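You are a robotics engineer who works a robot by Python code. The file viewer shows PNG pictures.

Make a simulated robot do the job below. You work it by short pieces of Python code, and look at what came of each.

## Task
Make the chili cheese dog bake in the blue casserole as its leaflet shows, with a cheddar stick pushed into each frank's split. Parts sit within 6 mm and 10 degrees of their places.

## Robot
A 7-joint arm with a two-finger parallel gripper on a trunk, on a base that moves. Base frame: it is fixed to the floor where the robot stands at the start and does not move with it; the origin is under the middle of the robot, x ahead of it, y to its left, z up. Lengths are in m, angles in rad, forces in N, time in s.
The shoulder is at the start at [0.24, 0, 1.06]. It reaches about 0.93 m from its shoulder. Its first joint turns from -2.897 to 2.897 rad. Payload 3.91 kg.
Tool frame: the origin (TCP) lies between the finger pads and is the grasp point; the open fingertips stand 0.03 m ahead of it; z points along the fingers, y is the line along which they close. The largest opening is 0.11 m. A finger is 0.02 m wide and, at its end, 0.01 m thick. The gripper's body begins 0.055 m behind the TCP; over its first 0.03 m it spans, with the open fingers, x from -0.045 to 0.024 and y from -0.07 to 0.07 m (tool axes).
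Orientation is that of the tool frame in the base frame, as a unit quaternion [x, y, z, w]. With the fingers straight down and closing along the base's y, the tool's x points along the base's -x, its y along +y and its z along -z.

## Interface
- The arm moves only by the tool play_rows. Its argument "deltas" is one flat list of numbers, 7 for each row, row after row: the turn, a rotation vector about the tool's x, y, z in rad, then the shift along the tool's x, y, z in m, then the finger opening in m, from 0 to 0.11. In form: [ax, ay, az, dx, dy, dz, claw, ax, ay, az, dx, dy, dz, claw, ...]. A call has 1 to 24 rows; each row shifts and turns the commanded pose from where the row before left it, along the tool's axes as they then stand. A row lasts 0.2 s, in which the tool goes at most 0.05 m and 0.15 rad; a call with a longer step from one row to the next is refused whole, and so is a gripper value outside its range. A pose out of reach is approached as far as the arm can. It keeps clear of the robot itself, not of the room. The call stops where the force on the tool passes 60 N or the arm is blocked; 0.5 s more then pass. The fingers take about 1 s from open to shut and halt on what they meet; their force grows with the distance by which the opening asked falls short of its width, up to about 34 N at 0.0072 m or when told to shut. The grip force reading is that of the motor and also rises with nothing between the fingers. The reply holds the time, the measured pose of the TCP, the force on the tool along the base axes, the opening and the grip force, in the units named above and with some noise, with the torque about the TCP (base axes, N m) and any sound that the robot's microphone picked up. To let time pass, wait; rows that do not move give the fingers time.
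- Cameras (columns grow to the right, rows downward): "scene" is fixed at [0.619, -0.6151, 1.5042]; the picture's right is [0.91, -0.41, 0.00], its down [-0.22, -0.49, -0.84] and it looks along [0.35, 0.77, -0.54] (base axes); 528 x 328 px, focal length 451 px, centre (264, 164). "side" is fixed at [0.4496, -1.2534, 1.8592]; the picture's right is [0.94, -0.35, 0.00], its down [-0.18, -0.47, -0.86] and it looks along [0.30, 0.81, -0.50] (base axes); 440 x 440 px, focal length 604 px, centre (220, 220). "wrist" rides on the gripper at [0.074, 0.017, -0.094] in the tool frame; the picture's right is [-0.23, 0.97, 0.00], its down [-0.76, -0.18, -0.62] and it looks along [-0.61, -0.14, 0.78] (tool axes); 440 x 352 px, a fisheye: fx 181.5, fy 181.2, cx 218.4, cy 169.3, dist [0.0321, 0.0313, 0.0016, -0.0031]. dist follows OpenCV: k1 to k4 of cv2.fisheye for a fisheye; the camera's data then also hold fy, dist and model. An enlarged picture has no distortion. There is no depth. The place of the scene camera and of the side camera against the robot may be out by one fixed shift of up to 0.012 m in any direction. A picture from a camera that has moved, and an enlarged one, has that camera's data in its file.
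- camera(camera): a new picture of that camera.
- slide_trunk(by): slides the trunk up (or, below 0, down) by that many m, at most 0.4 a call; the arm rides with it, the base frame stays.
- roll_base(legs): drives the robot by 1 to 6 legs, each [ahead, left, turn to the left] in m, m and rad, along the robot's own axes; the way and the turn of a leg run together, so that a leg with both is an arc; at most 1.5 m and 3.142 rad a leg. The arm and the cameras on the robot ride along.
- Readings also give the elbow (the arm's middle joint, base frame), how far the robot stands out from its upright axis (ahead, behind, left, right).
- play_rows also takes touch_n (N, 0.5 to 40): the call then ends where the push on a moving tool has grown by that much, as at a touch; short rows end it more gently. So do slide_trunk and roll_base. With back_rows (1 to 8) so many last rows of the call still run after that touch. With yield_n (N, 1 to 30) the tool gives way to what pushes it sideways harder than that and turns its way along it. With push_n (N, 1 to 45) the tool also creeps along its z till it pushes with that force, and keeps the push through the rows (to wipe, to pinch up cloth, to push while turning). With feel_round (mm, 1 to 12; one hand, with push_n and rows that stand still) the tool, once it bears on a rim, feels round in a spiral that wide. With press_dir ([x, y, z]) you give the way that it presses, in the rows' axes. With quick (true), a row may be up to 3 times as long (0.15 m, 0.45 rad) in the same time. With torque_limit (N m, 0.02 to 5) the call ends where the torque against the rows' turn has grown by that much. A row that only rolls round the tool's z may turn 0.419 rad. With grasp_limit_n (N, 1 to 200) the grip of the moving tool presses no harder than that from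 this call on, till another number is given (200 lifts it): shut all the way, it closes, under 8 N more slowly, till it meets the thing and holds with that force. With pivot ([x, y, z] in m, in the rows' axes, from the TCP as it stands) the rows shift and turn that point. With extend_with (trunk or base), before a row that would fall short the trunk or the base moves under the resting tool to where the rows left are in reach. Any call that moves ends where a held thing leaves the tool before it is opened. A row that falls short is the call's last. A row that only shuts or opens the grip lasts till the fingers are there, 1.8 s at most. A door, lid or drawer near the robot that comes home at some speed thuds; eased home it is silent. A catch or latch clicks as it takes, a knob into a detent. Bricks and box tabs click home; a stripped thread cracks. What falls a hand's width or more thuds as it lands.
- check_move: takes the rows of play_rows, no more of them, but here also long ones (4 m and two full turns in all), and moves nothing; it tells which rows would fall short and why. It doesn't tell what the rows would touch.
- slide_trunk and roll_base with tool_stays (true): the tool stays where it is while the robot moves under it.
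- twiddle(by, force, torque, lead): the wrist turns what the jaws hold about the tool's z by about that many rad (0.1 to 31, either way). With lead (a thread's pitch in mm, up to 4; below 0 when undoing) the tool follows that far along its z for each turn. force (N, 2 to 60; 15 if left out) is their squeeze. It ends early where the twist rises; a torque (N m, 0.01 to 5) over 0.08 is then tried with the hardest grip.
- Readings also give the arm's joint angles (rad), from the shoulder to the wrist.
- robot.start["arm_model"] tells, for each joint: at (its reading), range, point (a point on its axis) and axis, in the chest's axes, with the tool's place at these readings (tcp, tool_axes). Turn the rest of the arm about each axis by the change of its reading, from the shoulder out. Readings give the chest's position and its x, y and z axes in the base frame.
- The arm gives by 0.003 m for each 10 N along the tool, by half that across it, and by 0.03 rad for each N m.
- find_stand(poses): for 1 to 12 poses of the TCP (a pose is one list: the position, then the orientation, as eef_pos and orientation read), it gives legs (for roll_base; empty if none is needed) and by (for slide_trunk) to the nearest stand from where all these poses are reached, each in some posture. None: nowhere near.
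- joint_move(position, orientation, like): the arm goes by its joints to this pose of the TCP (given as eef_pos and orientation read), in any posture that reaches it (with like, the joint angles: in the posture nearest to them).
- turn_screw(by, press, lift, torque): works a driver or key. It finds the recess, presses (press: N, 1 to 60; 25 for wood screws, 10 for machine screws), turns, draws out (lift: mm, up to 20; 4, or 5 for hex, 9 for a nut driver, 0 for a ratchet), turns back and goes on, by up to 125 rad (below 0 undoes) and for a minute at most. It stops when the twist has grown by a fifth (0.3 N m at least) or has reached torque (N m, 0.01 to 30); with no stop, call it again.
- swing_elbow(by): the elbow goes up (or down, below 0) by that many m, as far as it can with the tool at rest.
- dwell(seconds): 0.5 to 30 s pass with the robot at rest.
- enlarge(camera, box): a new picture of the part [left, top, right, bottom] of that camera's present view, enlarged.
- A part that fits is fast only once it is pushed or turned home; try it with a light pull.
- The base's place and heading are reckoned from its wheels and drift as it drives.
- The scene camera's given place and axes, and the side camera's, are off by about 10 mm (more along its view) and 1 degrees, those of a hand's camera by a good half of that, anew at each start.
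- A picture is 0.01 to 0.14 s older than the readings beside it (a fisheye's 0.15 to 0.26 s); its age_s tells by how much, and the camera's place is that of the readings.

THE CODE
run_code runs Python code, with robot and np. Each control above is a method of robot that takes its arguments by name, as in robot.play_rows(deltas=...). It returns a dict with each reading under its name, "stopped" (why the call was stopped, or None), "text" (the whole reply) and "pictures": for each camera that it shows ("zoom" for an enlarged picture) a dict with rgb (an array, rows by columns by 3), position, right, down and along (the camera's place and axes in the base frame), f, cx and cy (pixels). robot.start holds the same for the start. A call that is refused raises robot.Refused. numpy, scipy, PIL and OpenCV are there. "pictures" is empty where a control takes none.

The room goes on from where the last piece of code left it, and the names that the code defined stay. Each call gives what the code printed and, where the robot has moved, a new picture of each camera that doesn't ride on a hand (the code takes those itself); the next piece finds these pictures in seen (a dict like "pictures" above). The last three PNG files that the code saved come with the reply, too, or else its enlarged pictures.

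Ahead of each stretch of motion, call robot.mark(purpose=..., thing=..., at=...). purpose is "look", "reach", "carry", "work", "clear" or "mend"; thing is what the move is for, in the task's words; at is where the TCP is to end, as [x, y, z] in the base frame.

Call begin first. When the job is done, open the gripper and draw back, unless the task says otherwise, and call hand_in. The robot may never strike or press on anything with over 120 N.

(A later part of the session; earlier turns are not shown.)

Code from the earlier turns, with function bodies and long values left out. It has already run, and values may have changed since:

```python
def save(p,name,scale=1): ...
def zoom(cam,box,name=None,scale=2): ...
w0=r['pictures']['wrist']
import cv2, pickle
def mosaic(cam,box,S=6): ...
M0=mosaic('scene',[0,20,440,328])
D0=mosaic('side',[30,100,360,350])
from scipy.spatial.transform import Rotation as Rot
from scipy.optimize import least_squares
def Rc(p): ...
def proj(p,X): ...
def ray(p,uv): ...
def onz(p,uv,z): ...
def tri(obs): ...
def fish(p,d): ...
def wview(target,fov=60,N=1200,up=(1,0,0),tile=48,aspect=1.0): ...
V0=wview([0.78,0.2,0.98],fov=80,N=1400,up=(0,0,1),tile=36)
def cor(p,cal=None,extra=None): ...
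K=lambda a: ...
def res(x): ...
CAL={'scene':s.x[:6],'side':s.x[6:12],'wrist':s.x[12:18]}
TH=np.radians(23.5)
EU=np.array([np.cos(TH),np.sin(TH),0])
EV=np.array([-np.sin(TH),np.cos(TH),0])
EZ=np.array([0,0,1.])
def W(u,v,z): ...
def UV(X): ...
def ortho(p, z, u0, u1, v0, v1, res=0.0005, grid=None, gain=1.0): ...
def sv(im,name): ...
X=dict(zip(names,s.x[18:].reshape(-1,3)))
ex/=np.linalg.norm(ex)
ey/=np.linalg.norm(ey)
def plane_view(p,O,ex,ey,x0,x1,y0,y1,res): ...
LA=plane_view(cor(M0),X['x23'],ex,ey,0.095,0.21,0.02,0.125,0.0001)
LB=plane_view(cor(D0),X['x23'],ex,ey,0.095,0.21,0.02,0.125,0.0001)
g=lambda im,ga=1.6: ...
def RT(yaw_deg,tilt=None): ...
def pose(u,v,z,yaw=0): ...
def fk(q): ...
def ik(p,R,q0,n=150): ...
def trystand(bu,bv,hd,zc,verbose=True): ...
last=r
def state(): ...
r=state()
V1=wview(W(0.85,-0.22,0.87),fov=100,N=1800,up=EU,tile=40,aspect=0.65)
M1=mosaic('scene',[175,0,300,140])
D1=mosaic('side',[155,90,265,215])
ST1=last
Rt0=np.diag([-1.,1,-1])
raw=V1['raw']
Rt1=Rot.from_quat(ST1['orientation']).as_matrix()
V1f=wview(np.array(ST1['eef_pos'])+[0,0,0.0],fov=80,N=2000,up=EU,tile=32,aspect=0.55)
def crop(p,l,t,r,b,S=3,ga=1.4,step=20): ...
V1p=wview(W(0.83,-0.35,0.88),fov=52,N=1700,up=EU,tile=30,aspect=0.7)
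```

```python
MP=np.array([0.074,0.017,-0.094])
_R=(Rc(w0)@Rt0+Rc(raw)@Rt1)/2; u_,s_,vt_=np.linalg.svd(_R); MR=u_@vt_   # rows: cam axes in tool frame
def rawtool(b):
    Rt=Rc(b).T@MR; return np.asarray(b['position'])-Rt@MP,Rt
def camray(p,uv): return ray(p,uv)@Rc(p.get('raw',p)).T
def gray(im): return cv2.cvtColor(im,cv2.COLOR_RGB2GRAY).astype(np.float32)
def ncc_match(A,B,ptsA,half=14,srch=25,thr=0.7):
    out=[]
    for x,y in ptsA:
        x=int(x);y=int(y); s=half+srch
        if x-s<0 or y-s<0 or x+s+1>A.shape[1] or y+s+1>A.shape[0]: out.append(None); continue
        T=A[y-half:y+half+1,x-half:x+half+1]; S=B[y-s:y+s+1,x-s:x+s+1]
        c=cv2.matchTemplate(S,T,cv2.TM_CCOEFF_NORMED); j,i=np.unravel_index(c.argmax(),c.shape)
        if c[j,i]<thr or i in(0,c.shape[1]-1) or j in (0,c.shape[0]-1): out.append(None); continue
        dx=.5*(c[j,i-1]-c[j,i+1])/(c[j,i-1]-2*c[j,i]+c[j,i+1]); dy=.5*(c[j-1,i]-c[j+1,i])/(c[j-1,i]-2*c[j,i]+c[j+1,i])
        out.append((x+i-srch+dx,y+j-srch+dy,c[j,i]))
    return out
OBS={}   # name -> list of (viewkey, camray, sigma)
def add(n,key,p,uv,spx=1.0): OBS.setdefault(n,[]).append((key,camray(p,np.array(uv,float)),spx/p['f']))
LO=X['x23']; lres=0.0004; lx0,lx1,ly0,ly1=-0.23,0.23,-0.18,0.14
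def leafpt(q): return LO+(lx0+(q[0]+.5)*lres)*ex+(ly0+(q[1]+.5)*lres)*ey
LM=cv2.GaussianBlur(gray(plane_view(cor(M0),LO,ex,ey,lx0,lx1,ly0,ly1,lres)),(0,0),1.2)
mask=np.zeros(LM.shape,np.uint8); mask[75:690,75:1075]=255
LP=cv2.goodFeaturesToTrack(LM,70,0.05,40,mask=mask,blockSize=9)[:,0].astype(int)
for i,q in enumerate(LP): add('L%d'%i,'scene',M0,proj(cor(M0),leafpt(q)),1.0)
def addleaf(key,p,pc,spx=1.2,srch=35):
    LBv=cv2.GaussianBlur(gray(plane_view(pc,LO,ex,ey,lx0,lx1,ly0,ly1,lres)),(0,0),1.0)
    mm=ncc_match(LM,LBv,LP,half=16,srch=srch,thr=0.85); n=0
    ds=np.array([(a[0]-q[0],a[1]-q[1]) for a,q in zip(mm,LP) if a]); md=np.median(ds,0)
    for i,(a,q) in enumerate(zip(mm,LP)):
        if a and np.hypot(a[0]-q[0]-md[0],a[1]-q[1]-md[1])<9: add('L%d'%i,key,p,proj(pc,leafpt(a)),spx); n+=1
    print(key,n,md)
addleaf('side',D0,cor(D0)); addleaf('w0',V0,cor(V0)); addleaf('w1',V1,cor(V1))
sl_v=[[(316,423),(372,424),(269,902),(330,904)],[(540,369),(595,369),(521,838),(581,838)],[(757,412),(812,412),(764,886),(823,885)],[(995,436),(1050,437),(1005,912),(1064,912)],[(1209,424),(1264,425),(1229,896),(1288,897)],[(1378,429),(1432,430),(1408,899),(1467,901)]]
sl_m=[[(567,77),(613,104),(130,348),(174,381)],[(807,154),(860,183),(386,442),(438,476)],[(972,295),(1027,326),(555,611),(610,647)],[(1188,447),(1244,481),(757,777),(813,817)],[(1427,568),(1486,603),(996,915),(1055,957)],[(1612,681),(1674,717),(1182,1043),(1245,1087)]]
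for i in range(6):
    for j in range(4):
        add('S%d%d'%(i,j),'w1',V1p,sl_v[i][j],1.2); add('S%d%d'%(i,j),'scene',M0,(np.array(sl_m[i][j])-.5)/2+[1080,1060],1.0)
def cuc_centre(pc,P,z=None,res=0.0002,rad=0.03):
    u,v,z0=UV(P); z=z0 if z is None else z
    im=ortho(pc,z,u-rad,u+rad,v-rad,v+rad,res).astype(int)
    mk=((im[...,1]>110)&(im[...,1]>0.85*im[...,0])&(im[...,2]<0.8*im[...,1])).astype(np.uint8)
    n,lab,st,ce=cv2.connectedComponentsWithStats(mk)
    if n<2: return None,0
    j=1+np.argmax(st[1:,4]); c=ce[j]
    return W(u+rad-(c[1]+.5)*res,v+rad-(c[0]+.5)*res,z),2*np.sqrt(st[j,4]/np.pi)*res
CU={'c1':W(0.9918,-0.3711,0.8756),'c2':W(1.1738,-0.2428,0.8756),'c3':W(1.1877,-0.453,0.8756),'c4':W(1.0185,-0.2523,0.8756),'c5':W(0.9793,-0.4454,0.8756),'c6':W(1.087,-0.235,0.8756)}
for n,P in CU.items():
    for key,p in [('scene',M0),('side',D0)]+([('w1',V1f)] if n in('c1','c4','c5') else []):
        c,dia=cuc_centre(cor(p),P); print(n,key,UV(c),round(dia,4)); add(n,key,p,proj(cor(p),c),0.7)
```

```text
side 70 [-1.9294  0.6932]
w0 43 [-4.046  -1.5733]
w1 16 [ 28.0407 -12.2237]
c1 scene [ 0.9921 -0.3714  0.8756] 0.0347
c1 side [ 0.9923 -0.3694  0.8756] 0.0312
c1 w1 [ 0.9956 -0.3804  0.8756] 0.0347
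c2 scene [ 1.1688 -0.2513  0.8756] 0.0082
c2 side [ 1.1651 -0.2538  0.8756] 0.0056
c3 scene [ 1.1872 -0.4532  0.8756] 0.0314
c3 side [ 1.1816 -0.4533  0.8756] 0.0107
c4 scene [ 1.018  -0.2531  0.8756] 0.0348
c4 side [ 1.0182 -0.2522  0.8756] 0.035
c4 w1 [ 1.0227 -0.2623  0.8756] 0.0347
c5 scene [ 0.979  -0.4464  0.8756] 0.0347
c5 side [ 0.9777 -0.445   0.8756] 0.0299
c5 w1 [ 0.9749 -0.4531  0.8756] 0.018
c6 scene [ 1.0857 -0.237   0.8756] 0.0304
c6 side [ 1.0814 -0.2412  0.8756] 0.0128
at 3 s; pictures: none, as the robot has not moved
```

```python
from scipy.ndimage import map_coordinates, gaussian_filter1d
def samp(p,Xs):
    q=proj(p,Xs); sh=q.shape[:-1]; q=q.reshape(-1,1,2).astype(np.float32) if q.ndim!=3 else q.astype(np.float32)
    return cv2.remap(p['rgb'],q[...,0],q[...,1],cv2.INTER_LINEAR).astype(np.float32).reshape(sh+(3,))
def edges(p,P,N,rng,wv,step=0.0001,sig=2.0):
    """along normals N from points P find strongest rise of rgb.wv; returns offsets, strengths"""
    t=np.arange(-rng,rng+1e-9,step); S=samp(p,P[:,None,:]+t[None,:,None]*N[:,None,:])@np.array(wv,float)
    G=gaussian_filter1d(S,sig,axis=1,order=1); j=np.clip(G.argmax(1),1,len(t)-2); i=np.arange(len(P))
    a,b,c=G[i,j-1],G[i,j],G[i,j+1]; den=np.where(np.abs(a-2*b+c)<1e-9,-1e-9,a-2*b+c)
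    return t[j]+np.clip(.5*(a-c)/den,-1,1)*step,b
def cuc_fit(pc,P,r0=0.0174,rngs=(0.014,0.004,0.002),fixr=False):
    P=np.array(P,float); an=np.linspace(0,2*np.pi,90,endpoint=False); N=np.stack([np.cos(an),np.sin(an),0*an],1); r=r0
    for rng in rngs:
        t,st=edges(pc,P+r*N,N,rng,(-.5,-.5,0)); E=(P+(r+t)[:,None]*N)[:,:2]; w=np.clip(st/np.percentile(st,75),0,1)**2
        f=lambda x:np.r_[w*(np.linalg.norm(E-x[:2],axis=1)-x[2]),(x[2]-r0)*(30 if fixr or rng>0.005 else 0.1)]
        s_=least_squares(f,np.r_[P[:2],r],loss='cauchy',f_scale=max(0.0002,rng/10),x_scale=0.001); P[:2]=s_.x[:2]; r=s_.x[2]
    return P,2*r,np.median(np.abs(s_.fun))
for n,P in CU.items():
    OBS[n]=[]
    for key,p in [('scene',M0),('side',D0)]+([('w1',V1f)] if n in('c1','c4','c5') else []):
        c,dia,e=cuc_fit(cor(p),P+(W(0.004,-0.009,0) if key=='w1' else 0)); print(n,key,UV(c),round(dia,4),round(e,5)); add(n,key,p,proj(cor(p),c),0.7)
# tool-frame points
TOBS={}
def tadd(n,key,tk,p,uv,spx): TOBS.setdefault(n,[]).append((key,tk,camray(p,np.array(uv,float)),spx/p['f']))
for n,uv in zip(['s1','s2','s3','Ln','Lf','Rn','Rf'],[(334,199),(779,265),(1710,403),(500,788),(542,652),(1416,868),(1389,738)]): tadd(n,'wrist',None,V1f,uv,2.0 if n!='Lf' else 4)
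for n,uv in zip(['s1','s2','s3','s4','Ln','Lf'],[(248,529),(301,550),(438,607),(498,631),(275,806),(321,791)]): tadd(n,'scene','w1',M1,uv,1.5)
for n,uv in zip(['s1','s2','s3','s4','Ln','Lf'],[(188,475),(222,490),(306,531),(341,549),(203,659),(238,646)]): tadd(n,'side','w1',D1,uv,1.5)
RAW={'w0':V0['raw'],'w1':V1['raw']}; WS={'w0':(0.01,0.01),'w1':(0.0015,0.0007)}
SAME=[['S%d%d'%(i,j) for i in range(6) for j in range(4)],list(CU)]
from scipy.sparse import lil_matrix
def campose(key,cal,dv):
    if key in('scene','side'):
        b=robot.start['pictures'][key]; c=cal[key]; R=Rc(b); return b['position']+R.T@c[3:],R@Rot.from_rotvec(R.T@c[:3]).as_matrix().T
    b=RAW[key]; c=cal['wrist']; R=Rc(b); e=dv[key]
    return b['position']+R.T@c[3:]+e[3:],R@Rot.from_rotvec(R.T@c[:3]+e[:3]).as_matrix().T
DV={k_:np.zeros(6) for k_ in RAW}; GP=np.array([0.02,-0.06,0.045,0.025,0.0555,0.01])
def toolpts(gp):
    sx,sz,y1,y2,hy,hx=gp
    return dict(s1=[sx,y1,sz],s2=[sx,y2,sz],s3=[sx,-y2,sz],s4=[sx,-y1,sz],Ln=[hx,hy,.03],Lf=[-hx,hy,.03],Rn=[hx,-hy,.03],Rf=[-hx,-hy,.03])
def BA(verbose=True):
    global CAL,DV,GP,XP
    keys=list(RAW); nm=[n for n in OBS if len({o[0] for o in OBS[n]})>=2]; allk=['scene','side']+keys
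    oi=np.array([i for i,n in enumerate(nm) for o in OBS[n]]); ok=np.array([allk.index(o[0]) for n in nm for o in OBS[n]])
    od=np.array([o[1] for n in nm for o in OBS[n]]); osg=np.array([o[2] for n in nm for o in OBS[n]])
    e1=np.cross(od,[0,1,0]); e1/=np.linalg.norm(e1,axis=1)[:,None]; e2=np.cross(od,e1)
    def un(x): return {'scene':x[:6],'side':x[6:12],'wrist':x[12:18]},x[18:24],{k_:x[24+6*i:30+6*i] for i,k_ in enumerate(keys)}
    def points(cp):
        P=np.array([cp[k_][0] for k_ in allk])[ok]; Rm=np.array([cp[k_][1] for k_ in allk])[ok]; d=np.einsum('ni,nij->nj',od,Rm)
        w=1/(osg*0.6)**2
        for it in range(2):
            Pm=(np.eye(3)-d[:,:,None]*d[:,None,:])*w[:,None,None]
            A=np.zeros((len(nm),3,3)); b=np.zeros((len(nm),3)); np.add.at(A,oi,Pm); np.add.at(b,oi,np.einsum('nij,nj->ni',Pm,P))
            Xs=np.linalg.solve(A,b[...,None])[...,0]; w=1/(osg*np.linalg.norm(Xs[oi]-P,axis=1))**2
        return Xs,P,Rm,np.sqrt(np.linalg.inv(A)[:,2,2])
    def f(x):
        cal,gp,dv=un(x); cp={k_:campose(k_,cal,dv) for k_ in allk}
        Xs,P,Rm,sz=points(cp); q=np.einsum('nij,nj->ni',Rm,Xs[oi]-P); q/=np.linalg.norm(q,axis=1)[:,None]
        r=[(q*e1).sum(1)/osg,(q*e2).sum(1)/osg]
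        for G in SAME:
            ii=[nm.index(n) for n in G if n in nm]; w=1/(sz[ii]**2+0.0001**2); z=Xs[ii,2]; r.append((z-(w*z).sum()/w.sum())*np.sqrt(w))
        tp=toolpts(gp); c=cal['wrist']
        for n,L in TOBS.items():
            for key,tk,d,sg in L:
                if key=='wrist': q=Rot.from_rotvec(c[:3]).inv().apply(MR@(np.array(tp[n])-MP)-c[3:])
                else:
                    tp0,Rt=rawtool(RAW[tk]); e=dv[tk]; cpos=RAW[tk]['position']
                    Xw=cpos+Rot.from_rotvec(e[:3]).apply(tp0+Rt@tp[n]-cpos)+e[3:]; q=cp[key][1]@(Xw-cp[key][0])
                q=q/np.linalg.norm(q); r.append(np.cross(q,d)/sg)
        r+=[x[:3]/.012,x[3:6]/.014,x[6:9]/.012,x[9:12]/.014,x[12:15]/.008,x[15:18]/.004,[(gp[4]-.0555)/.0004,(gp[5]-.01)/.0005]]
        for k_ in keys: r+=[dv[k_][:3]/WS[k_][0],dv[k_][3:]/WS[k_][1]]
        return np.concatenate(r)
    x0=np.r_[CAL['scene'],CAL['side'],CAL['wrist'],GP,np.concatenate([DV.get(k_,np.zeros(6)) for k_ in keys])]
    s_=least_squares(f,x0,loss='soft_l1',f_scale=1.5,x_scale=0.001,diff_step=None)
    CAL,GP,DV=un(s_.x); cp={k_:campose(k_,CAL,DV) for k_ in allk}; XP=dict(zip(nm,points(cp)[0]))
    sd=np.sqrt(np.diag(np.linalg.inv(s_.jac.T@s_.jac)))
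    if verbose:
        print('cost',s_.cost,'n',len(s_.fun)); 
        for i,k_ in enumerate(CAL): print(k_,CAL[k_],sd[6*i:6*i+6])
        print('gp',GP)
        rr=np.hypot(s_.fun[:len(oi)],s_.fun[len(oi):2*len(oi)])
        for i,k_ in enumerate(allk): print(k_,DV.get(k_,''),'n',(ok==i).sum(),'med',np.round(np.median(rr[ok==i]),2) if (ok==i).any() else '')
    return s_
sb=BA()
for n in XP:
    if n[0] in 'Sc': print(n,UV(XP[n]))
```

```text
c1 scene [ 0.9921 -0.3714  0.8756] 0.0347 6e-05
c1 side [ 0.9924 -0.3702  0.8756] 0.0349 6e-05
c1 w1 [ 0.9957 -0.3804  0.8756] 0.0348 2e-05
c2 scene [ 1.1738 -0.2432  0.8756] 0.0346 6e-05
c2 side [ 1.1744 -0.2421  0.8756] 0.0349 7e-05
c3 scene [ 1.1877 -0.453   0.8756] 0.0346 6e-05
c3 side [ 1.1888 -0.452   0.8756] 0.0349 7e-05
c4 scene [ 1.018  -0.253   0.8756] 0.0347 7e-05
c4 side [ 1.0182 -0.2521  0.8756] 0.035 7e-05
c4 w1 [ 1.0227 -0.2624  0.8756] 0.0349 3e-05
c5 scene [ 0.9791 -0.4464  0.8756] 0.0347 6e-05
c5 side [ 0.9794 -0.4451  0.8756] 0.0349 8e-05
c5 w1 [ 0.982  -0.4551  0.8756] 0.0348 3e-05
c6 scene [ 1.0875 -0.2344  0.8756] 0.0347 7e-05
c6 side [ 1.0878 -0.2335  0.8756] 0.0349 5e-05
cost 15.81943202691422 n 643
scene [ 0.0014  0.007  -0.0089  0.0072 -0.0031  0.0029] [0.0017 0.0023 0.0018 0.0018 0.0015 0.0048]
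side [-0.0009 -0.0014 -0.0006  0.0001  0.0011  0.0064] [0.0017 0.0024 0.0019 0.0036 0.0027 0.0097]
wrist [ 0.0014  0.0055 -0.0075  0.0043  0.0089 -0.0048] [0.0025 0.0016 0.0016 0.0002 0.0004 0.0009]
gp [ 0.0231 -0.0639  0.0456  0.025   0.0557  0.0093]
scene  n 100 med 0.06
side  n 76 med 0.07
w0 [-0.0031 -0.0019 -0.0043  0.0079 -0.0023 -0.0006] n 43 med 0.07
w1 [-0.0003  0.0003 -0.     -0.0001 -0.      0.    ] n 43 med 0.18
S00 [ 0.8692 -0.2276  0.897 ]
S01 [ 0.8691 -0.24    0.8974]
S02 [ 0.7649 -0.2276  0.8972]
S03 [ 0.7645 -0.2399  0.8972]
S10 [ 0.8828 -0.276   0.8973]
S11 [ 0.8834 -0.2883  0.8968]
S12 [ 0.7785 -0.278   0.8972]
S13 [ 0.7787 -0.2904  0.897 ]
S20 [ 0.8735 -0.3247  0.8976]
S21 [ 0.874  -0.3369  0.8972]
S22 [ 0.7692 -0.3285  0.8974]
S23 [ 0.7696 -0.3407  0.897 ]
S30 [ 0.8691 -0.3777  0.8971]
S31 [ 0.8692 -0.39    0.8969]
S32 [ 0.7646 -0.3784  0.8972]
S33 [ 0.7647 -0.3906  0.8969]
S40 [ 0.873  -0.4258  0.8972]
S41 [ 0.8729 -0.4381  0.8973]
S42 [ 0.7684 -0.4252  0.897 ]
S43 [ 0.7683 -0.4375  0.8969]
S50 [ 0.8725 -0.4638  0.8971]
S51 [ 0.8725 -0.476   0.8972]
S52 [ 0.7682 -0.4626  0.897 ]
S53 [ 0.7679 -0.475   0.8971]
c1 [ 0.9972 -0.3759  0.8862]
c2 [ 1.1792 -0.2475  0.886 ]
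c3 [ 1.1945 -0.4556  0.8858]
c4 [ 1.0228 -0.2586  0.8861]
c5 [ 0.9845 -0.4502  0.8862]
c6 [ 1.0929 -0.2393  0.8857]
at 3 s; pictures: none, as the robot has not moved
```

```python
def C(p,key=None):
    key=key or p.get('key'); return cor(p,extra=DV.get(key) if p['cam']=='wrist' else None)
V0['key']='w0'; V1['key']=V1f['key']=V1p['key']='w1'
def frank_sil(cam,c,yaw,r,hl):
    a=np.array([np.cos(TH+yaw),np.sin(TH+yaw),0]); P=[];N=[]
    for s_ in np.linspace(-hl,hl,24):
        q=c+s_*a; w=cam-q; w-=a*(w@a); D=np.linalg.norm(w); w/=D; n=np.cross(a,w)
        for sg in(1,-1):
            nn=w*r/D+sg*n*np.sqrt(1-(r/D)**2); P.append(q+r*nn); N.append(nn)
    for sg in (1,-1):
        q=c+sg*hl*a; w=cam-q; D=np.linalg.norm(w); w/=D; e1=sg*a-w*(sg*a@w); e1/=np.linalg.norm(e1); e2=np.cross(w,e1)
        for t in np.linspace(-1.3,1.3,16):
            nn=w*r/D+(np.cos(t)*e1+np.sin(t)*e2)*np.sqrt(1-(r/D)**2); P.append(q+r*nn); N.append(nn)
    return np.array(P),np.array(N)
def fit_model(views,model,x0,rngs,wv,prior=None,fs=0.0002):
    x=np.array(x0,float)
    for rng in rngs:
        E=[]
        for p in views:
            P,N=model(p['position'],x); t,st=edges(p,P,N,rng,wv); w=np.clip(st/max(1e-6,np.percentile(st,70)),0,1)**2
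            Q=P+t[:,None]*N; d=Q-p['position']; d/=np.linalg.norm(d,axis=1)[:,None]; n=N-d*(N*d).sum(1)[:,None]; n/=np.linalg.norm(n,axis=1)[:,None]
            E.append((Q,n,w))
        def f(x):
            r=[w*((model(p['position'],x)[0]-Q)*n).sum(1) for p,(Q,n,w) in zip(views,E)]
            if prior is not None: r.append(prior(x))
            return np.concatenate(r)
        s_=least_squares(f,x,loss='cauchy',f_scale=max(fs,rng/12),x_scale=0.001); x=s_.x
    return x,np.percentile(np.abs(s_.fun),75)
FR=[]
for i in range(6):
    S=np.array([UV(XP['S%d%d'%(i,j)]) for j in range(4)]); c=S.mean(0); dd=S[:2].mean(0)-S[2:].mean(0); yw=np.arctan2(dd[1],dd[0])
    x,e=fit_model([C(M0),C(V1p)],lambda cam,x:frank_sil(cam,W(x[0],x[1],x[2]),x[3],x[4],x[5]),[c[0],c[1],0.885,yw,0.0135,0.061],(0.003,0.0015),(-1,1.3,0.3))
    print(i,c,round(np.degrees(yw),2),x,round(np.degrees(x[3]),2),round(e,5)); FR.append(x)
sv(np.vstack([ortho(C(V1),0.922,0.70,0.97,-0.2,0.22,0.0003,grid=0.02,gain=1.5)]),'a.png')
sv(np.vstack([ortho(C(M0),0.922,0.70,0.97,-0.2,0.22,0.0003,grid=0.02,gain=1.5)]),'b.png')
```

```text
0 [ 0.8169 -0.2338  0.8972] -0.02 [ 0.8169 -0.2336  0.8849 -0.0029  0.0137  0.0602] -0.16 4e-05
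1 [ 0.8309 -0.2832  0.8971] 1.13 [ 0.8308 -0.283   0.8848  0.0179  0.0136  0.0604] 1.02 6e-05
2 [ 0.8216 -0.3327  0.8973] 2.1 [ 0.8216 -0.3325  0.8848  0.0363  0.0135  0.0605] 2.08 7e-05
3 [ 0.8169 -0.3842  0.897 ] 0.37 [ 0.8167 -0.384   0.8851  0.0063  0.0134  0.0605] 0.36 6e-05
4 [ 0.8207 -0.4316  0.8971] -0.32 [ 0.8207 -0.4316  0.8848 -0.0047  0.0136  0.0603] -0.27 0.00012
5 [ 0.8203 -0.4693  0.8971] -0.61 [ 0.8204 -0.4691  0.8846 -0.0105  0.0136  0.0604] -0.6 9e-05
at 3 s; pictures: a.png, b.png
```

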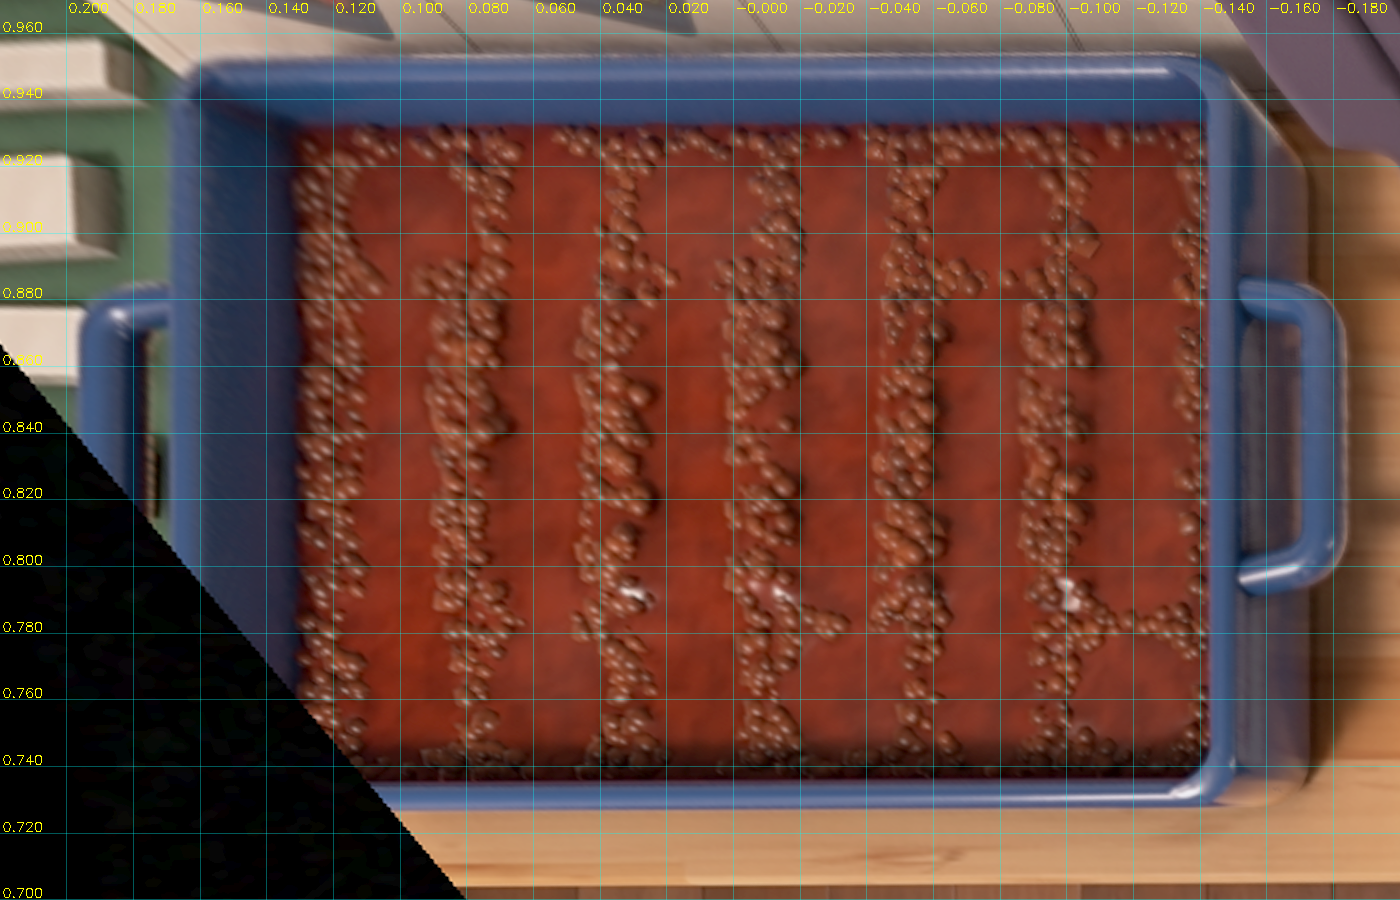

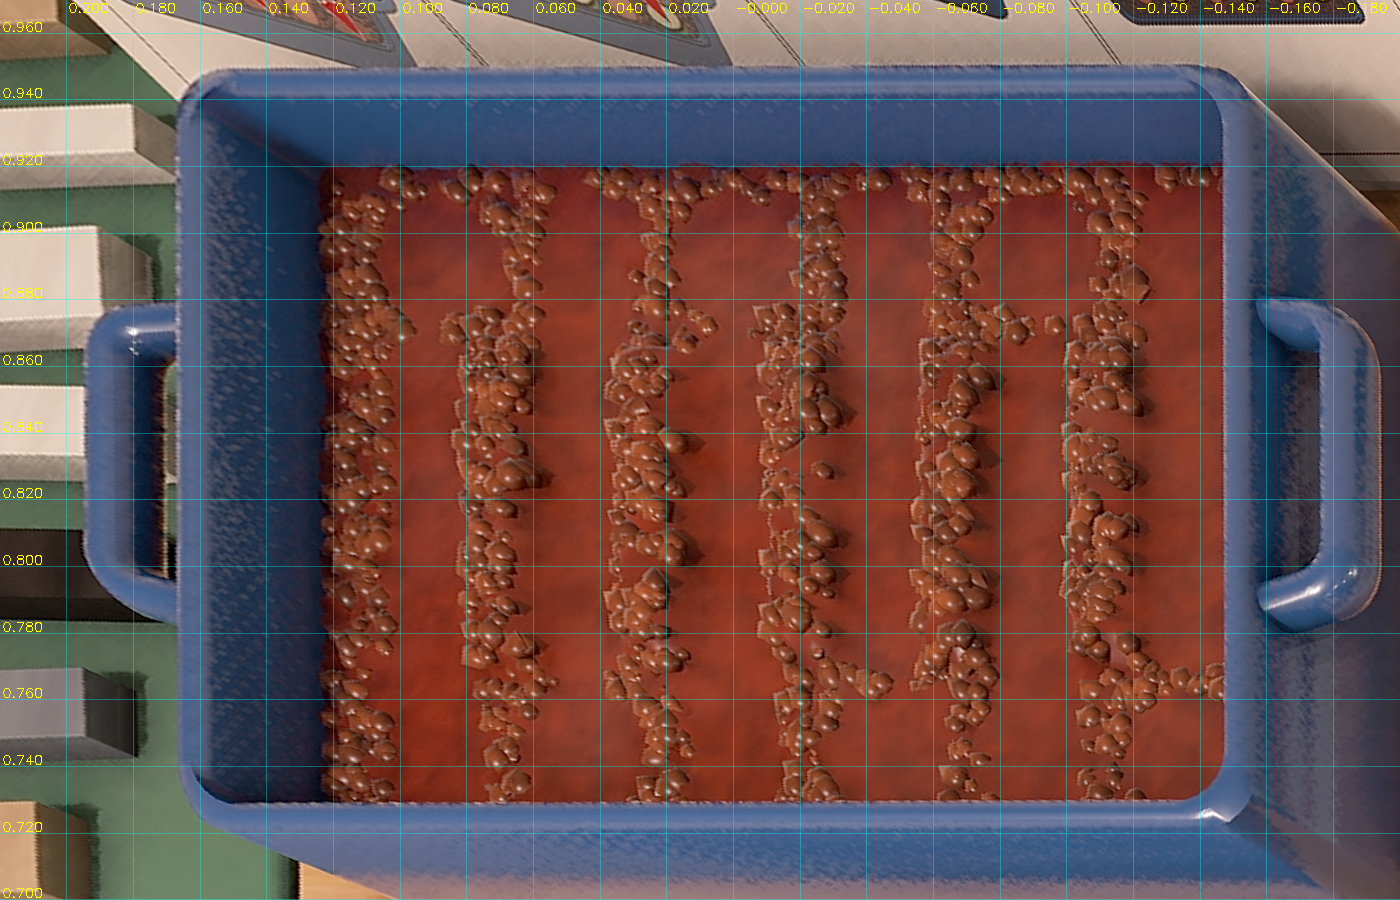

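```python
sv(cv2.resize(g(M0['rgb'][760:1400,1620:2560],1.4),None,fx=2,fy=2,interpolation=cv2.INTER_CUBIC),'a.png')
# finger profile on the tool plane x=+0.0093
pc=C(V1f); tp,Rt=rawtool(V1f['raw'])
im=plane_view(pc,tp+Rt@np.array([0.0093,0,0]),-Rt[:,1],Rt[:,2],-0.08,0.08,-0.06,0.04,0.0001); im=g(im,1.8).copy()
for y in np.arange(-0.08,0.08,0.005): cv2.line(im,(int((y+.08)/1e-4),0),(int((y+.08)/1e-4),1000),(0,255,255) if abs(round(y*1000))%10==0 else (0,120,120),1); cv2.putText(im,'%d'%round(-y*1000),(int((y+.08)/1e-4)+2,990),0,.5,(255,255,0),1)
for z in np.arange(-0.06,0.04,0.01): cv2.line(im,(0,int((z+.06)/1e-4)),(1600,int((z+.06)/1e-4)),(0,200,200),1); cv2.putText(im,'%d'%round(z*1000),(2,int((z+.06)/1e-4)-2),0,.5,(255,255,0),1)
sv(im,'b.png')
```

```text
at 3 s; pictures: a.png, b.png
```

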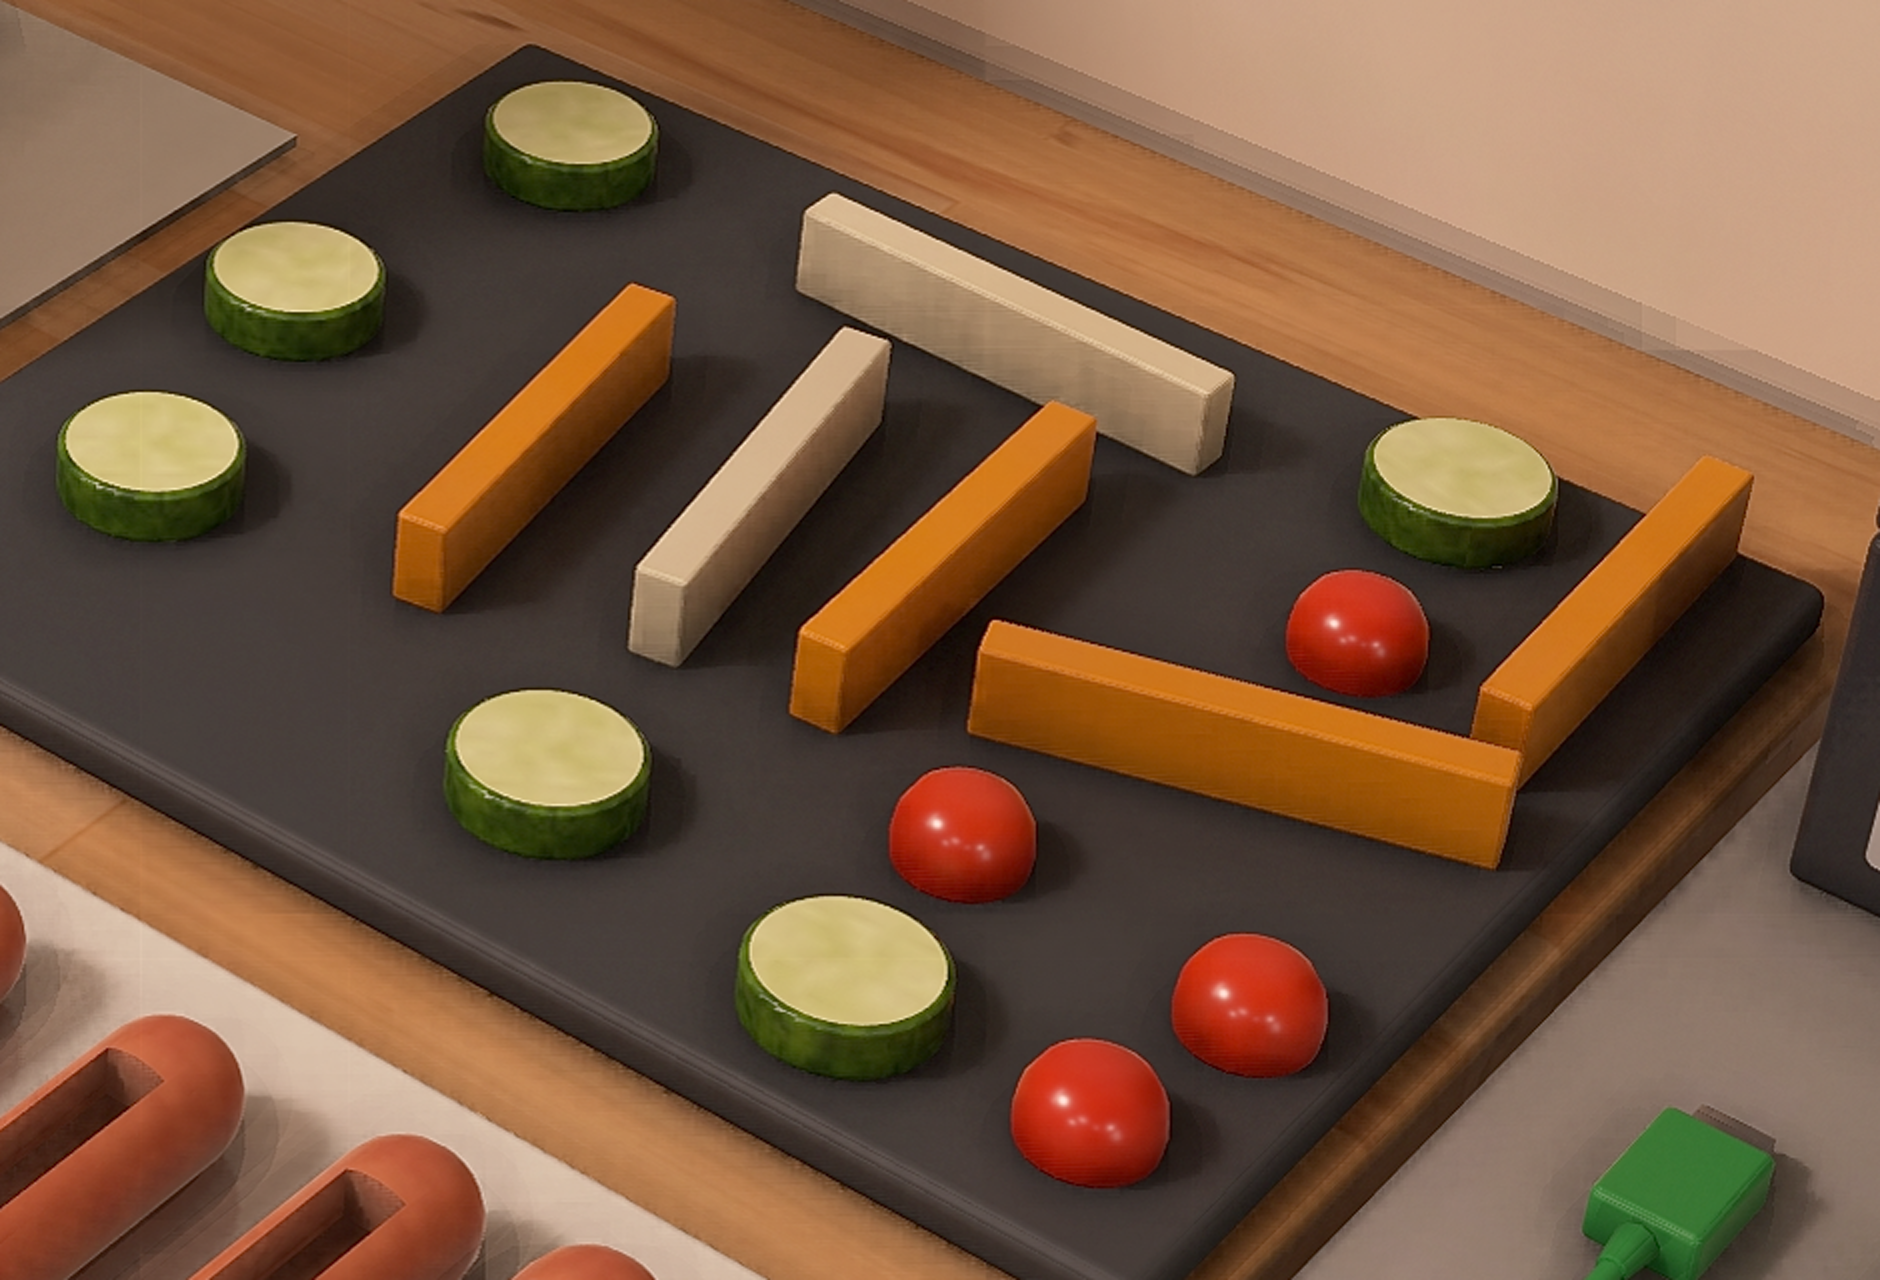

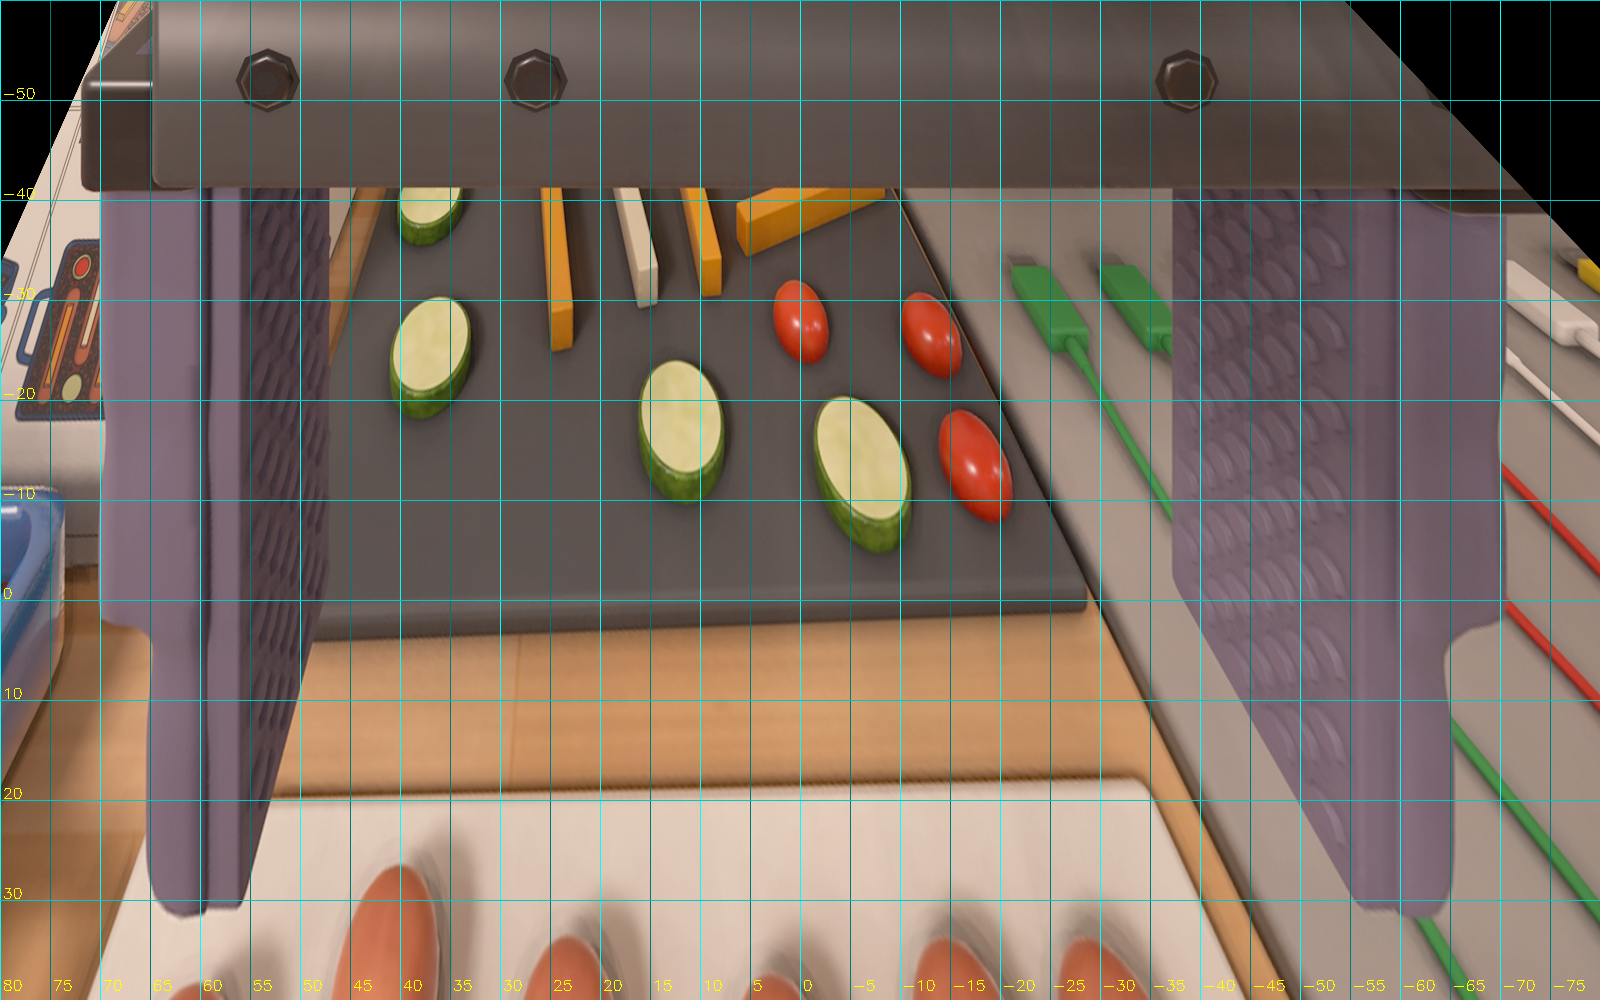

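```python
m=C(M0); vf=C(V1f); q2=lambda a:(np.array(a,float)-.5)/2+[1620,760]
for a,b in [((398,515),(788,499)),((444,530),(819,499)),((393,596),(790,528)),((441,613),(818,528)),((684,584),(933,478)),((798,631),(985,483)),((844,650),(1015,484)),((836,734),(1008,511))]:
    P,e=tri([(m,q2(a)),(vf,b)]); print(UV(P),np.round(e[0],5))
stk={'O1':[(398,515),(444,530),(631,283),(676,298)],'W1':[(635,568),(684,584),(843,326),(891,342)],'O2':[(798,631),(844,650),(1052,400),(1097,418)],
'O3':[(993,620),(979,650),(1524,751),(1514,785)],'O4':[(1480,688),(1532,707),(1706,456),(1754,474)],'W2':[(832,193),(806,213),(1235,373),(1210,395)]}
STK={}
for n,cs in stk.items():
    P=UV(onz(m,q2(cs),0.8945)); dd=P[2:].mean(0)-P[:2].mean(0); STK[n]=np.r_[P.mean(0)[:2],np.degrees(np.arctan2(dd[1],dd[0]))]
    print(n,STK[n],'len',np.linalg.norm(dd).round(4),'w',np.linalg.norm(P[0]-P[1]).round(4),np.linalg.norm(P[2]-P[3]).round(4))
# tomatoes: sphere fit on upper outline
def sph_sil(cam,c,r,amax=1.75):
    w=cam-c; D=np.linalg.norm(w); w/=D; e1=EZ-w*w[2]; e1/=np.linalg.norm(e1); e2=np.cross(w,e1); t=np.linspace(-amax,amax,40)
    N=w*r/D+(np.cos(t)[:,None]*e1+np.sin(t)[:,None]*e2)*np.sqrt(1-(r/D)**2); return c+r*N,N
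TOM={}
for n,a,b in [('t1',(963,838),(1096,543)),('t2',(1250,1008),(1242,570)),('t3',(1090,1115),(1241,657)),('t4',(1357,638),None)]:
    P=UV(tri([(m,q2(a)),(vf,b)])[0]) if b else UV(onz(m,q2(a),TOM['t1'][2]))
    x,e=fit_model([m,C(D0)]+([vf] if b else []),lambda cam,x:sph_sil(cam,W(*x[:3]),x[3]),np.r_[P,0.0135],(0.003,0.0015),(-1,1,0),prior=None if b else (lambda x:[10*(x[2]-TOM['t1'][2])]))
    TOM[n]=x; print(n,x,e)
# casserole rim as a rounded tube
def rim_model(cam,x):
    cu,cv,yw,hu,hv,zc,r=x[:7]; a=np.array([np.cos(TH+yw),np.sin(TH+yw),0]); b=np.cross(EZ,a); c=W(cu,cv,zc); P=[];N=[]
    for ax,nr,h,L in [(b,a,hu,hv),(b,-a,hu,hv),(a,b,hv,hu),(a,-b,hv,hu)]:
        for s_ in np.linspace(-L+.02,L-.02,30):
            q=c+nr*h+ax*s_; w=cam-q; w-=ax*(w@ax); w/=np.linalg.norm(w); n=np.cross(ax,w); n*=np.sign(n[2]); P.append(q+r*n); N.append(n)
    return np.array(P),np.array(N)
CAS,e=fit_model([m,C(V1),C(D0),C(V0)],rim_model,[0.842,0.012,0.003,0.111,0.159,0.912,0.0035],(0.006,0.003,0.002),(1,0,-1.2),prior=lambda x:[5*(x[6]-0.0035)]); print(CAS,e)
```

```text
[ 1.0285 -0.3154  0.8923] 0.00059
[ 1.0277 -0.3273  0.8952] 0.00033
[ 1.0275 -0.3167  0.8744] 8e-05
[ 1.0284 -0.3278  0.8754] 8e-05
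[ 1.0453 -0.3712  0.8951] 0.00013
[ 1.0502 -0.3934  0.8916] 0.00116
[ 1.0483 -0.4051  0.8948] 0.00062
[ 1.0491 -0.4056  0.8752] 0.0001
O1 [ 1.0766 -0.3145  8.6604] len 0.0985 w 0.0098 0.0102
W1 [ 1.0935 -0.3571 10.2528] len 0.0983 w 0.0101 0.0106
O2 [ 1.0983 -0.3969  3.5727] len 0.0987 w 0.0097 0.01
O3 [  1.0876  -0.4684 -71.0652] len 0.0985 w 0.0103 0.0108
O4 [ 1.1701 -0.5011  2.2905] len 0.0982 w 0.01 0.0098
W2 [  1.1762  -0.362  -90.7191] len 0.0979 w 0.0104 0.0103
t1 [ 1.035  -0.4422  0.8787  0.0132] 0.00012509431758345115
t2 [ 1.0293 -0.5051  0.8787  0.0131] 0.00010506278782320482
t3 [ 0.9861 -0.4995  0.8787  0.0132] 0.00010125502067227012
t4 [ 1.1387 -0.4647  0.8787  0.0132] 0.00011946518675568162
[0.8427 0.0169 0.0045 0.1115 0.1587 0.9129 0.0035] 0.00012926173666842882
at 3 s; pictures: none, as the robot has not moved
```

```python
from scipy import ndimage as ndi
for L in (LA,LB):
    I=cv2.GaussianBlur(L,(0,0),3).astype(float)
    blue=I[...,2]-I[...,0]
    def pk(prof,a,b):
        s_=prof[a:b]; w=np.clip(s_-(s_.max()-0.5*(s_.max()-np.median(s_))),0,None); return a+(w*np.arange(len(w))).sum()/w.sum()
    xl=[pk(blue[y-30:y+30].mean(0),135,190) for y in (360,730)]; xr=[pk(blue[y-30:y+30].mean(0),870,925) for y in (360,730)]
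    yt=[pk(blue[:,x-60:x+60].mean(1),260,310) for x in (280,780)]; yb=[pk(blue[:,x-60:x+60].mean(1),780,830) for x in (280,780)]
    print(np.round([xl,xr,yt,yb],1).tolist())
    mk=(I[...,1]>70); mk[:305]=0; mk[785:]=0; mk[:,:190]=0; mk[:,870:]=0
    red=(I[...,0]>85); red[:305]=0; red[785:]=0; red[:,:190]=0; red[:,870:]=0
    red=ndi.binary_opening(ndi.binary_fill_holes(ndi.binary_closing(red,iterations=3)),iterations=10)
    lab,n=ndi.label(red)
    for j in range(1,n+1):
        ys,xs=np.nonzero(lab==j)
        if len(xs)<1500: continue
        x,y=(xs.min()+xs.max())/2,(ys.min()+ys.max())/2; x=xs.mean()
        l=np.interp(y,[0,1100],np.polyval(np.polyfit([360,730],xl,1),[0,1100])); r_=np.interp(y,[0,1100],np.polyval(np.polyfit([360,730],xr,1),[0,1100]))
        t=np.polyval(np.polyfit([280,780],yt,1),x); b=np.polyval(np.polyfit([280,780],yb,1),x)
        print('  dv %.1f du %.1f  size %.1f x %.1f'%(-(2*(x-l)/(r_-l)-1)*158.7,-(2*(y-t)/(b-t)-1)*111.5,(xs.max()-xs.min())*317.4/(r_-l),(ys.max()-ys.min())*223/(b-t)))
```

```text
[[163.1, 158.4], [899.6, 894.2], [283.8, 284.3], [803.1, 803.4]]
  dv 70.9 du 23.6  size 25.9 x 144.7
  dv -24.5 du 23.5  size 25.9 x 145.2
  dv -119.7 du 23.6  size 26.3 x 145.2
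  dv 119.0 du 77.9  size 33.6 x 33.5
  dv 23.9 du 78.0  size 33.6 x 33.5
  dv -71.5 du 78.1  size 33.2 x 32.6
  dv 118.4 du -23.4  size 25.4 x 144.3
  dv 23.2 du -23.6  size 25.4 x 144.8
  dv -72.4 du -23.9  size 25.9 x 144.8
  dv 71.6 du -77.9  size 32.4 x 32.6
  dv -24.2 du -78.1  size 33.2 x 32.2
  dv -118.9 du -78.2  size 33.2 x 32.7
[[161.1, 157.4], [892.4, 887.6], [287.4, 287.3], [803.2, 803.0]]
  dv 71.3 du 23.7  size 27.4 x 147.4
  dv -24.7 du 23.6  size 27.4 x 147.4
  dv -120.6 du 23.6  size 27.8 x 147.4
  dv 24.2 du 78.6  size 35.6 x 35.0
  dv -71.9 du 78.8  size 34.7 x 34.6
  dv 120.1 du 78.4  size 34.7 x 34.6
  dv 23.2 du -23.7  size 27.4 x 147.0
  dv 119.1 du -23.6  size 26.9 x 146.1
  dv -73.0 du -24.1  size 27.4 x 147.0
  dv 72.1 du -78.6  size 33.5 x 33.7
  dv -24.6 du -78.8  size 33.9 x 34.2
  dv -120.3 du -78.8  size 34.8 x 34.2
at 3 s; pictures: none, as the robot has not moved
```

```python
from scipy.spatial.transform import Slerp
LOG=[]
def meas(r):
    return np.array(r['eef_pos']),Rot.from_quat(r['orientation']).as_matrix()
def yaw_of(R): return np.degrees(np.arctan2(-R[1,0],-R[0,0])-TH)
def tilt_of(R): return np.degrees([R[:,2]@EU,R[:,2]@EV])
p_,R_=rawtool(V1['raw']); CMD=dict(p=p_.copy(),R=R_.copy(),g=0.11)
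def smooth_path(P,rad):
    P=[np.array(p,float) for p in P]; out=[P[0]]
    for i in range(1,len(P)-1):
        a=P[i-1]-P[i]; b=P[i+1]-P[i]; la,lb=np.linalg.norm(a),np.linalg.norm(b); rd=rad[i-1] if hasattr(rad,'__len__') else rad
        A=P[i]+a/la*min(rd,la*(1 if i==1 else .5)); B=P[i]+b/lb*min(rd,lb*(1 if i==len(P)-2 else .5))
        for t in np.linspace(0,1,20): out.append((1-t)**2*A+2*t*(1-t)*P[i]+t*t*B)
    out.append(P[-1]); out=np.array(out); s_=np.r_[0,np.cumsum(np.linalg.norm(np.diff(out,axis=0),axis=1))]
    return out,s_
def plan(vias,R1=None,g1=None,vmax=0.045,acc=0.013,rad=0.05,rwin=(0.0,1.0),gwin=(0.1,0.7),start=None,nmin=1):
    st=start or CMD; R0_=st['R']; R1=R0_ if R1 is None else R1; g0=st['g']; g1=g0 if g1 is None else g1
    pth,s_=smooth_path([st['p']]+list(vias),rad); L=s_[-1]; sl=Slerp([0,1],Rot.from_matrix([R0_,R1]))
    for n in range(nmin,60):
        i=np.arange(n); w=np.minimum(vmax,acc*np.minimum(i+0.8,n-i-0.4))
        if w.sum()<L: continue
        f=np.cumsum(w)/w.sum(); fr=np.clip((f-rwin[0])/(rwin[1]-rwin[0]),0,1)
        Rs=sl(np.r_[0,fr])
        if (Rs[:-1].inv()*Rs[1:]).magnitude().max()<0.145: break
    ps=np.stack([np.interp(f*L,s_,pth[:,j]) for j in range(3)],1); gs=g0+(g1-g0)*np.clip((f-gwin[0])/(gwin[1]-gwin[0]),0,1)
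    return [dict(p=ps[j],R=Rs[j+1].as_matrix(),g=float(gs[j])) for j in range(n)]
def rows(seq,start=None):
    st=start or CMD; out=[]
    for q in seq:
        out+=list(Rot.from_matrix(st['R'].T@q['R']).as_rotvec())+list(st['R'].T@(q['p']-st['p']))+[min(0.11,max(0,q['g']))]; st=q
    return [float(x) for x in out]
def hold(n=1,g=None,start=None):
    st=start or CMD; return [dict(p=st['p'].copy(),R=st['R'].copy(),g=st['g'] if g is None else g) for i in range(n)]
def report(r):
    p,R=meas(r); b=robot.camera(camera='wrist')['pictures']['wrist']; p2,R2=rawtool(b); LOG.append((r,b,dict(CMD)))
    extra=[l for l in r['text'].split('\n') if not l.split(':')[0] in ('time_s','eef_pos','orientation','force','torque','grip_width','gripper_force','joint angles','elbow','trunk travel left (down, up)','robot x, y, heading','stands out','chest position','chest axes')]
    print('t %.1f cmd'%r['time_s'],UV(CMD['p']),'yaw %.2f'%yaw_of(CMD['R']),'| read-cmd mm',np.round(1e3*UV(p-CMD['p']),1),'cam-cmd',np.round(1e3*UV(p2-CMD['p']),1),'yaw %.2f'%yaw_of(R2),'tilt',np.round(tilt_of(R2),2),'\n   F',np.round(UV(np.array(r['force'])),1),'T',r['torque'],'grip',r['grip_width'],r['gripper_force'],'q',np.round(r['joint angles'],2),'stop:',r['stopped'],extra)
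def run(seq,**kw):
    global last
    assert len(seq)<=24,len(seq)
    r=robot.play_rows(deltas=rows(seq),**kw); last=r
    CMD.update(p=seq[-1]['p'].copy(),R=seq[-1]['R'].copy(),g=seq[-1]['g'])
    report(r)
    return r
def mark(purpose,thing,P): robot.mark(purpose=purpose,thing=thing,at=[round(float(x),4) for x in P])
def blank():
    pass
f=FR[0]; tgt=W(f[0],f[1],0.965)
seq=plan([W(f[0],f[1],1.02),tgt],RT(np.degrees(f[3])),0.038,rad=0.06)
print(len(seq),robot.check_move(deltas=rows(seq))['text'])
mark('reach','frank 1',W(f[0],f[1],0.909)); r=run(seq); print(r['text'])
V2=wview(W(0.83,-0.25,0.885),fov=85,N=1500,up=EU,tile=44,aspect=0.75); sv(g(V2['rgb'],1.4),'a.png')
```

```text
9 every row is in reach
t 5.1 cmd [ 0.8169 -0.2336  0.965 ] yaw -0.16 | read-cmd mm [0.2 2.4 1.5] cam-cmd [-0.2  1.   0.5] yaw -0.54 tilt [-0.06 -0.27] 
   F [ 0.4 -0.7  0.1] T [0.02, -0.02, 0.0] grip 0.0377 0.2 q [ 1.02  1.86 -1.32  2.37  1.95 -1.54  1.38] stop: None ["joints allow a turn about the tool's z of: [1.745, -4.363]"]
time_s: 5.1
eef_pos: [0.8415, 0.1137, 0.9665]
orientation: [-0.201, 0.98, -0.002, 0.001]
force: [0.7, -0.5, 0.1]
torque: [0.02, -0.02, 0.0]
grip_width: 0.0377
gripper_force: 0.2
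joint angles: [1.023, 1.857, -1.316, 2.372, 1.95, -1.539, 1.379]
elbow: [0.8824, -0.2472, 1.1725]
joints allow a turn about the tool's z of: [1.745, -4.363]
trunk travel left (down, up): [-0.575, 0.107]
robot x, y, heading: [0.3647, -0.1738, 0.4]
stands out: [0.593, 0.34, 0.34, 0.341]
chest position: [0.4943, -0.1138, 1.0604]
chest axes: [[0.9199, 0.3922, 0.0], [-0.3922, 0.9199, 0.0001], [0.0, -0.0001, 1.0]]
at 5 s; pictures: scene, side, a.png
```

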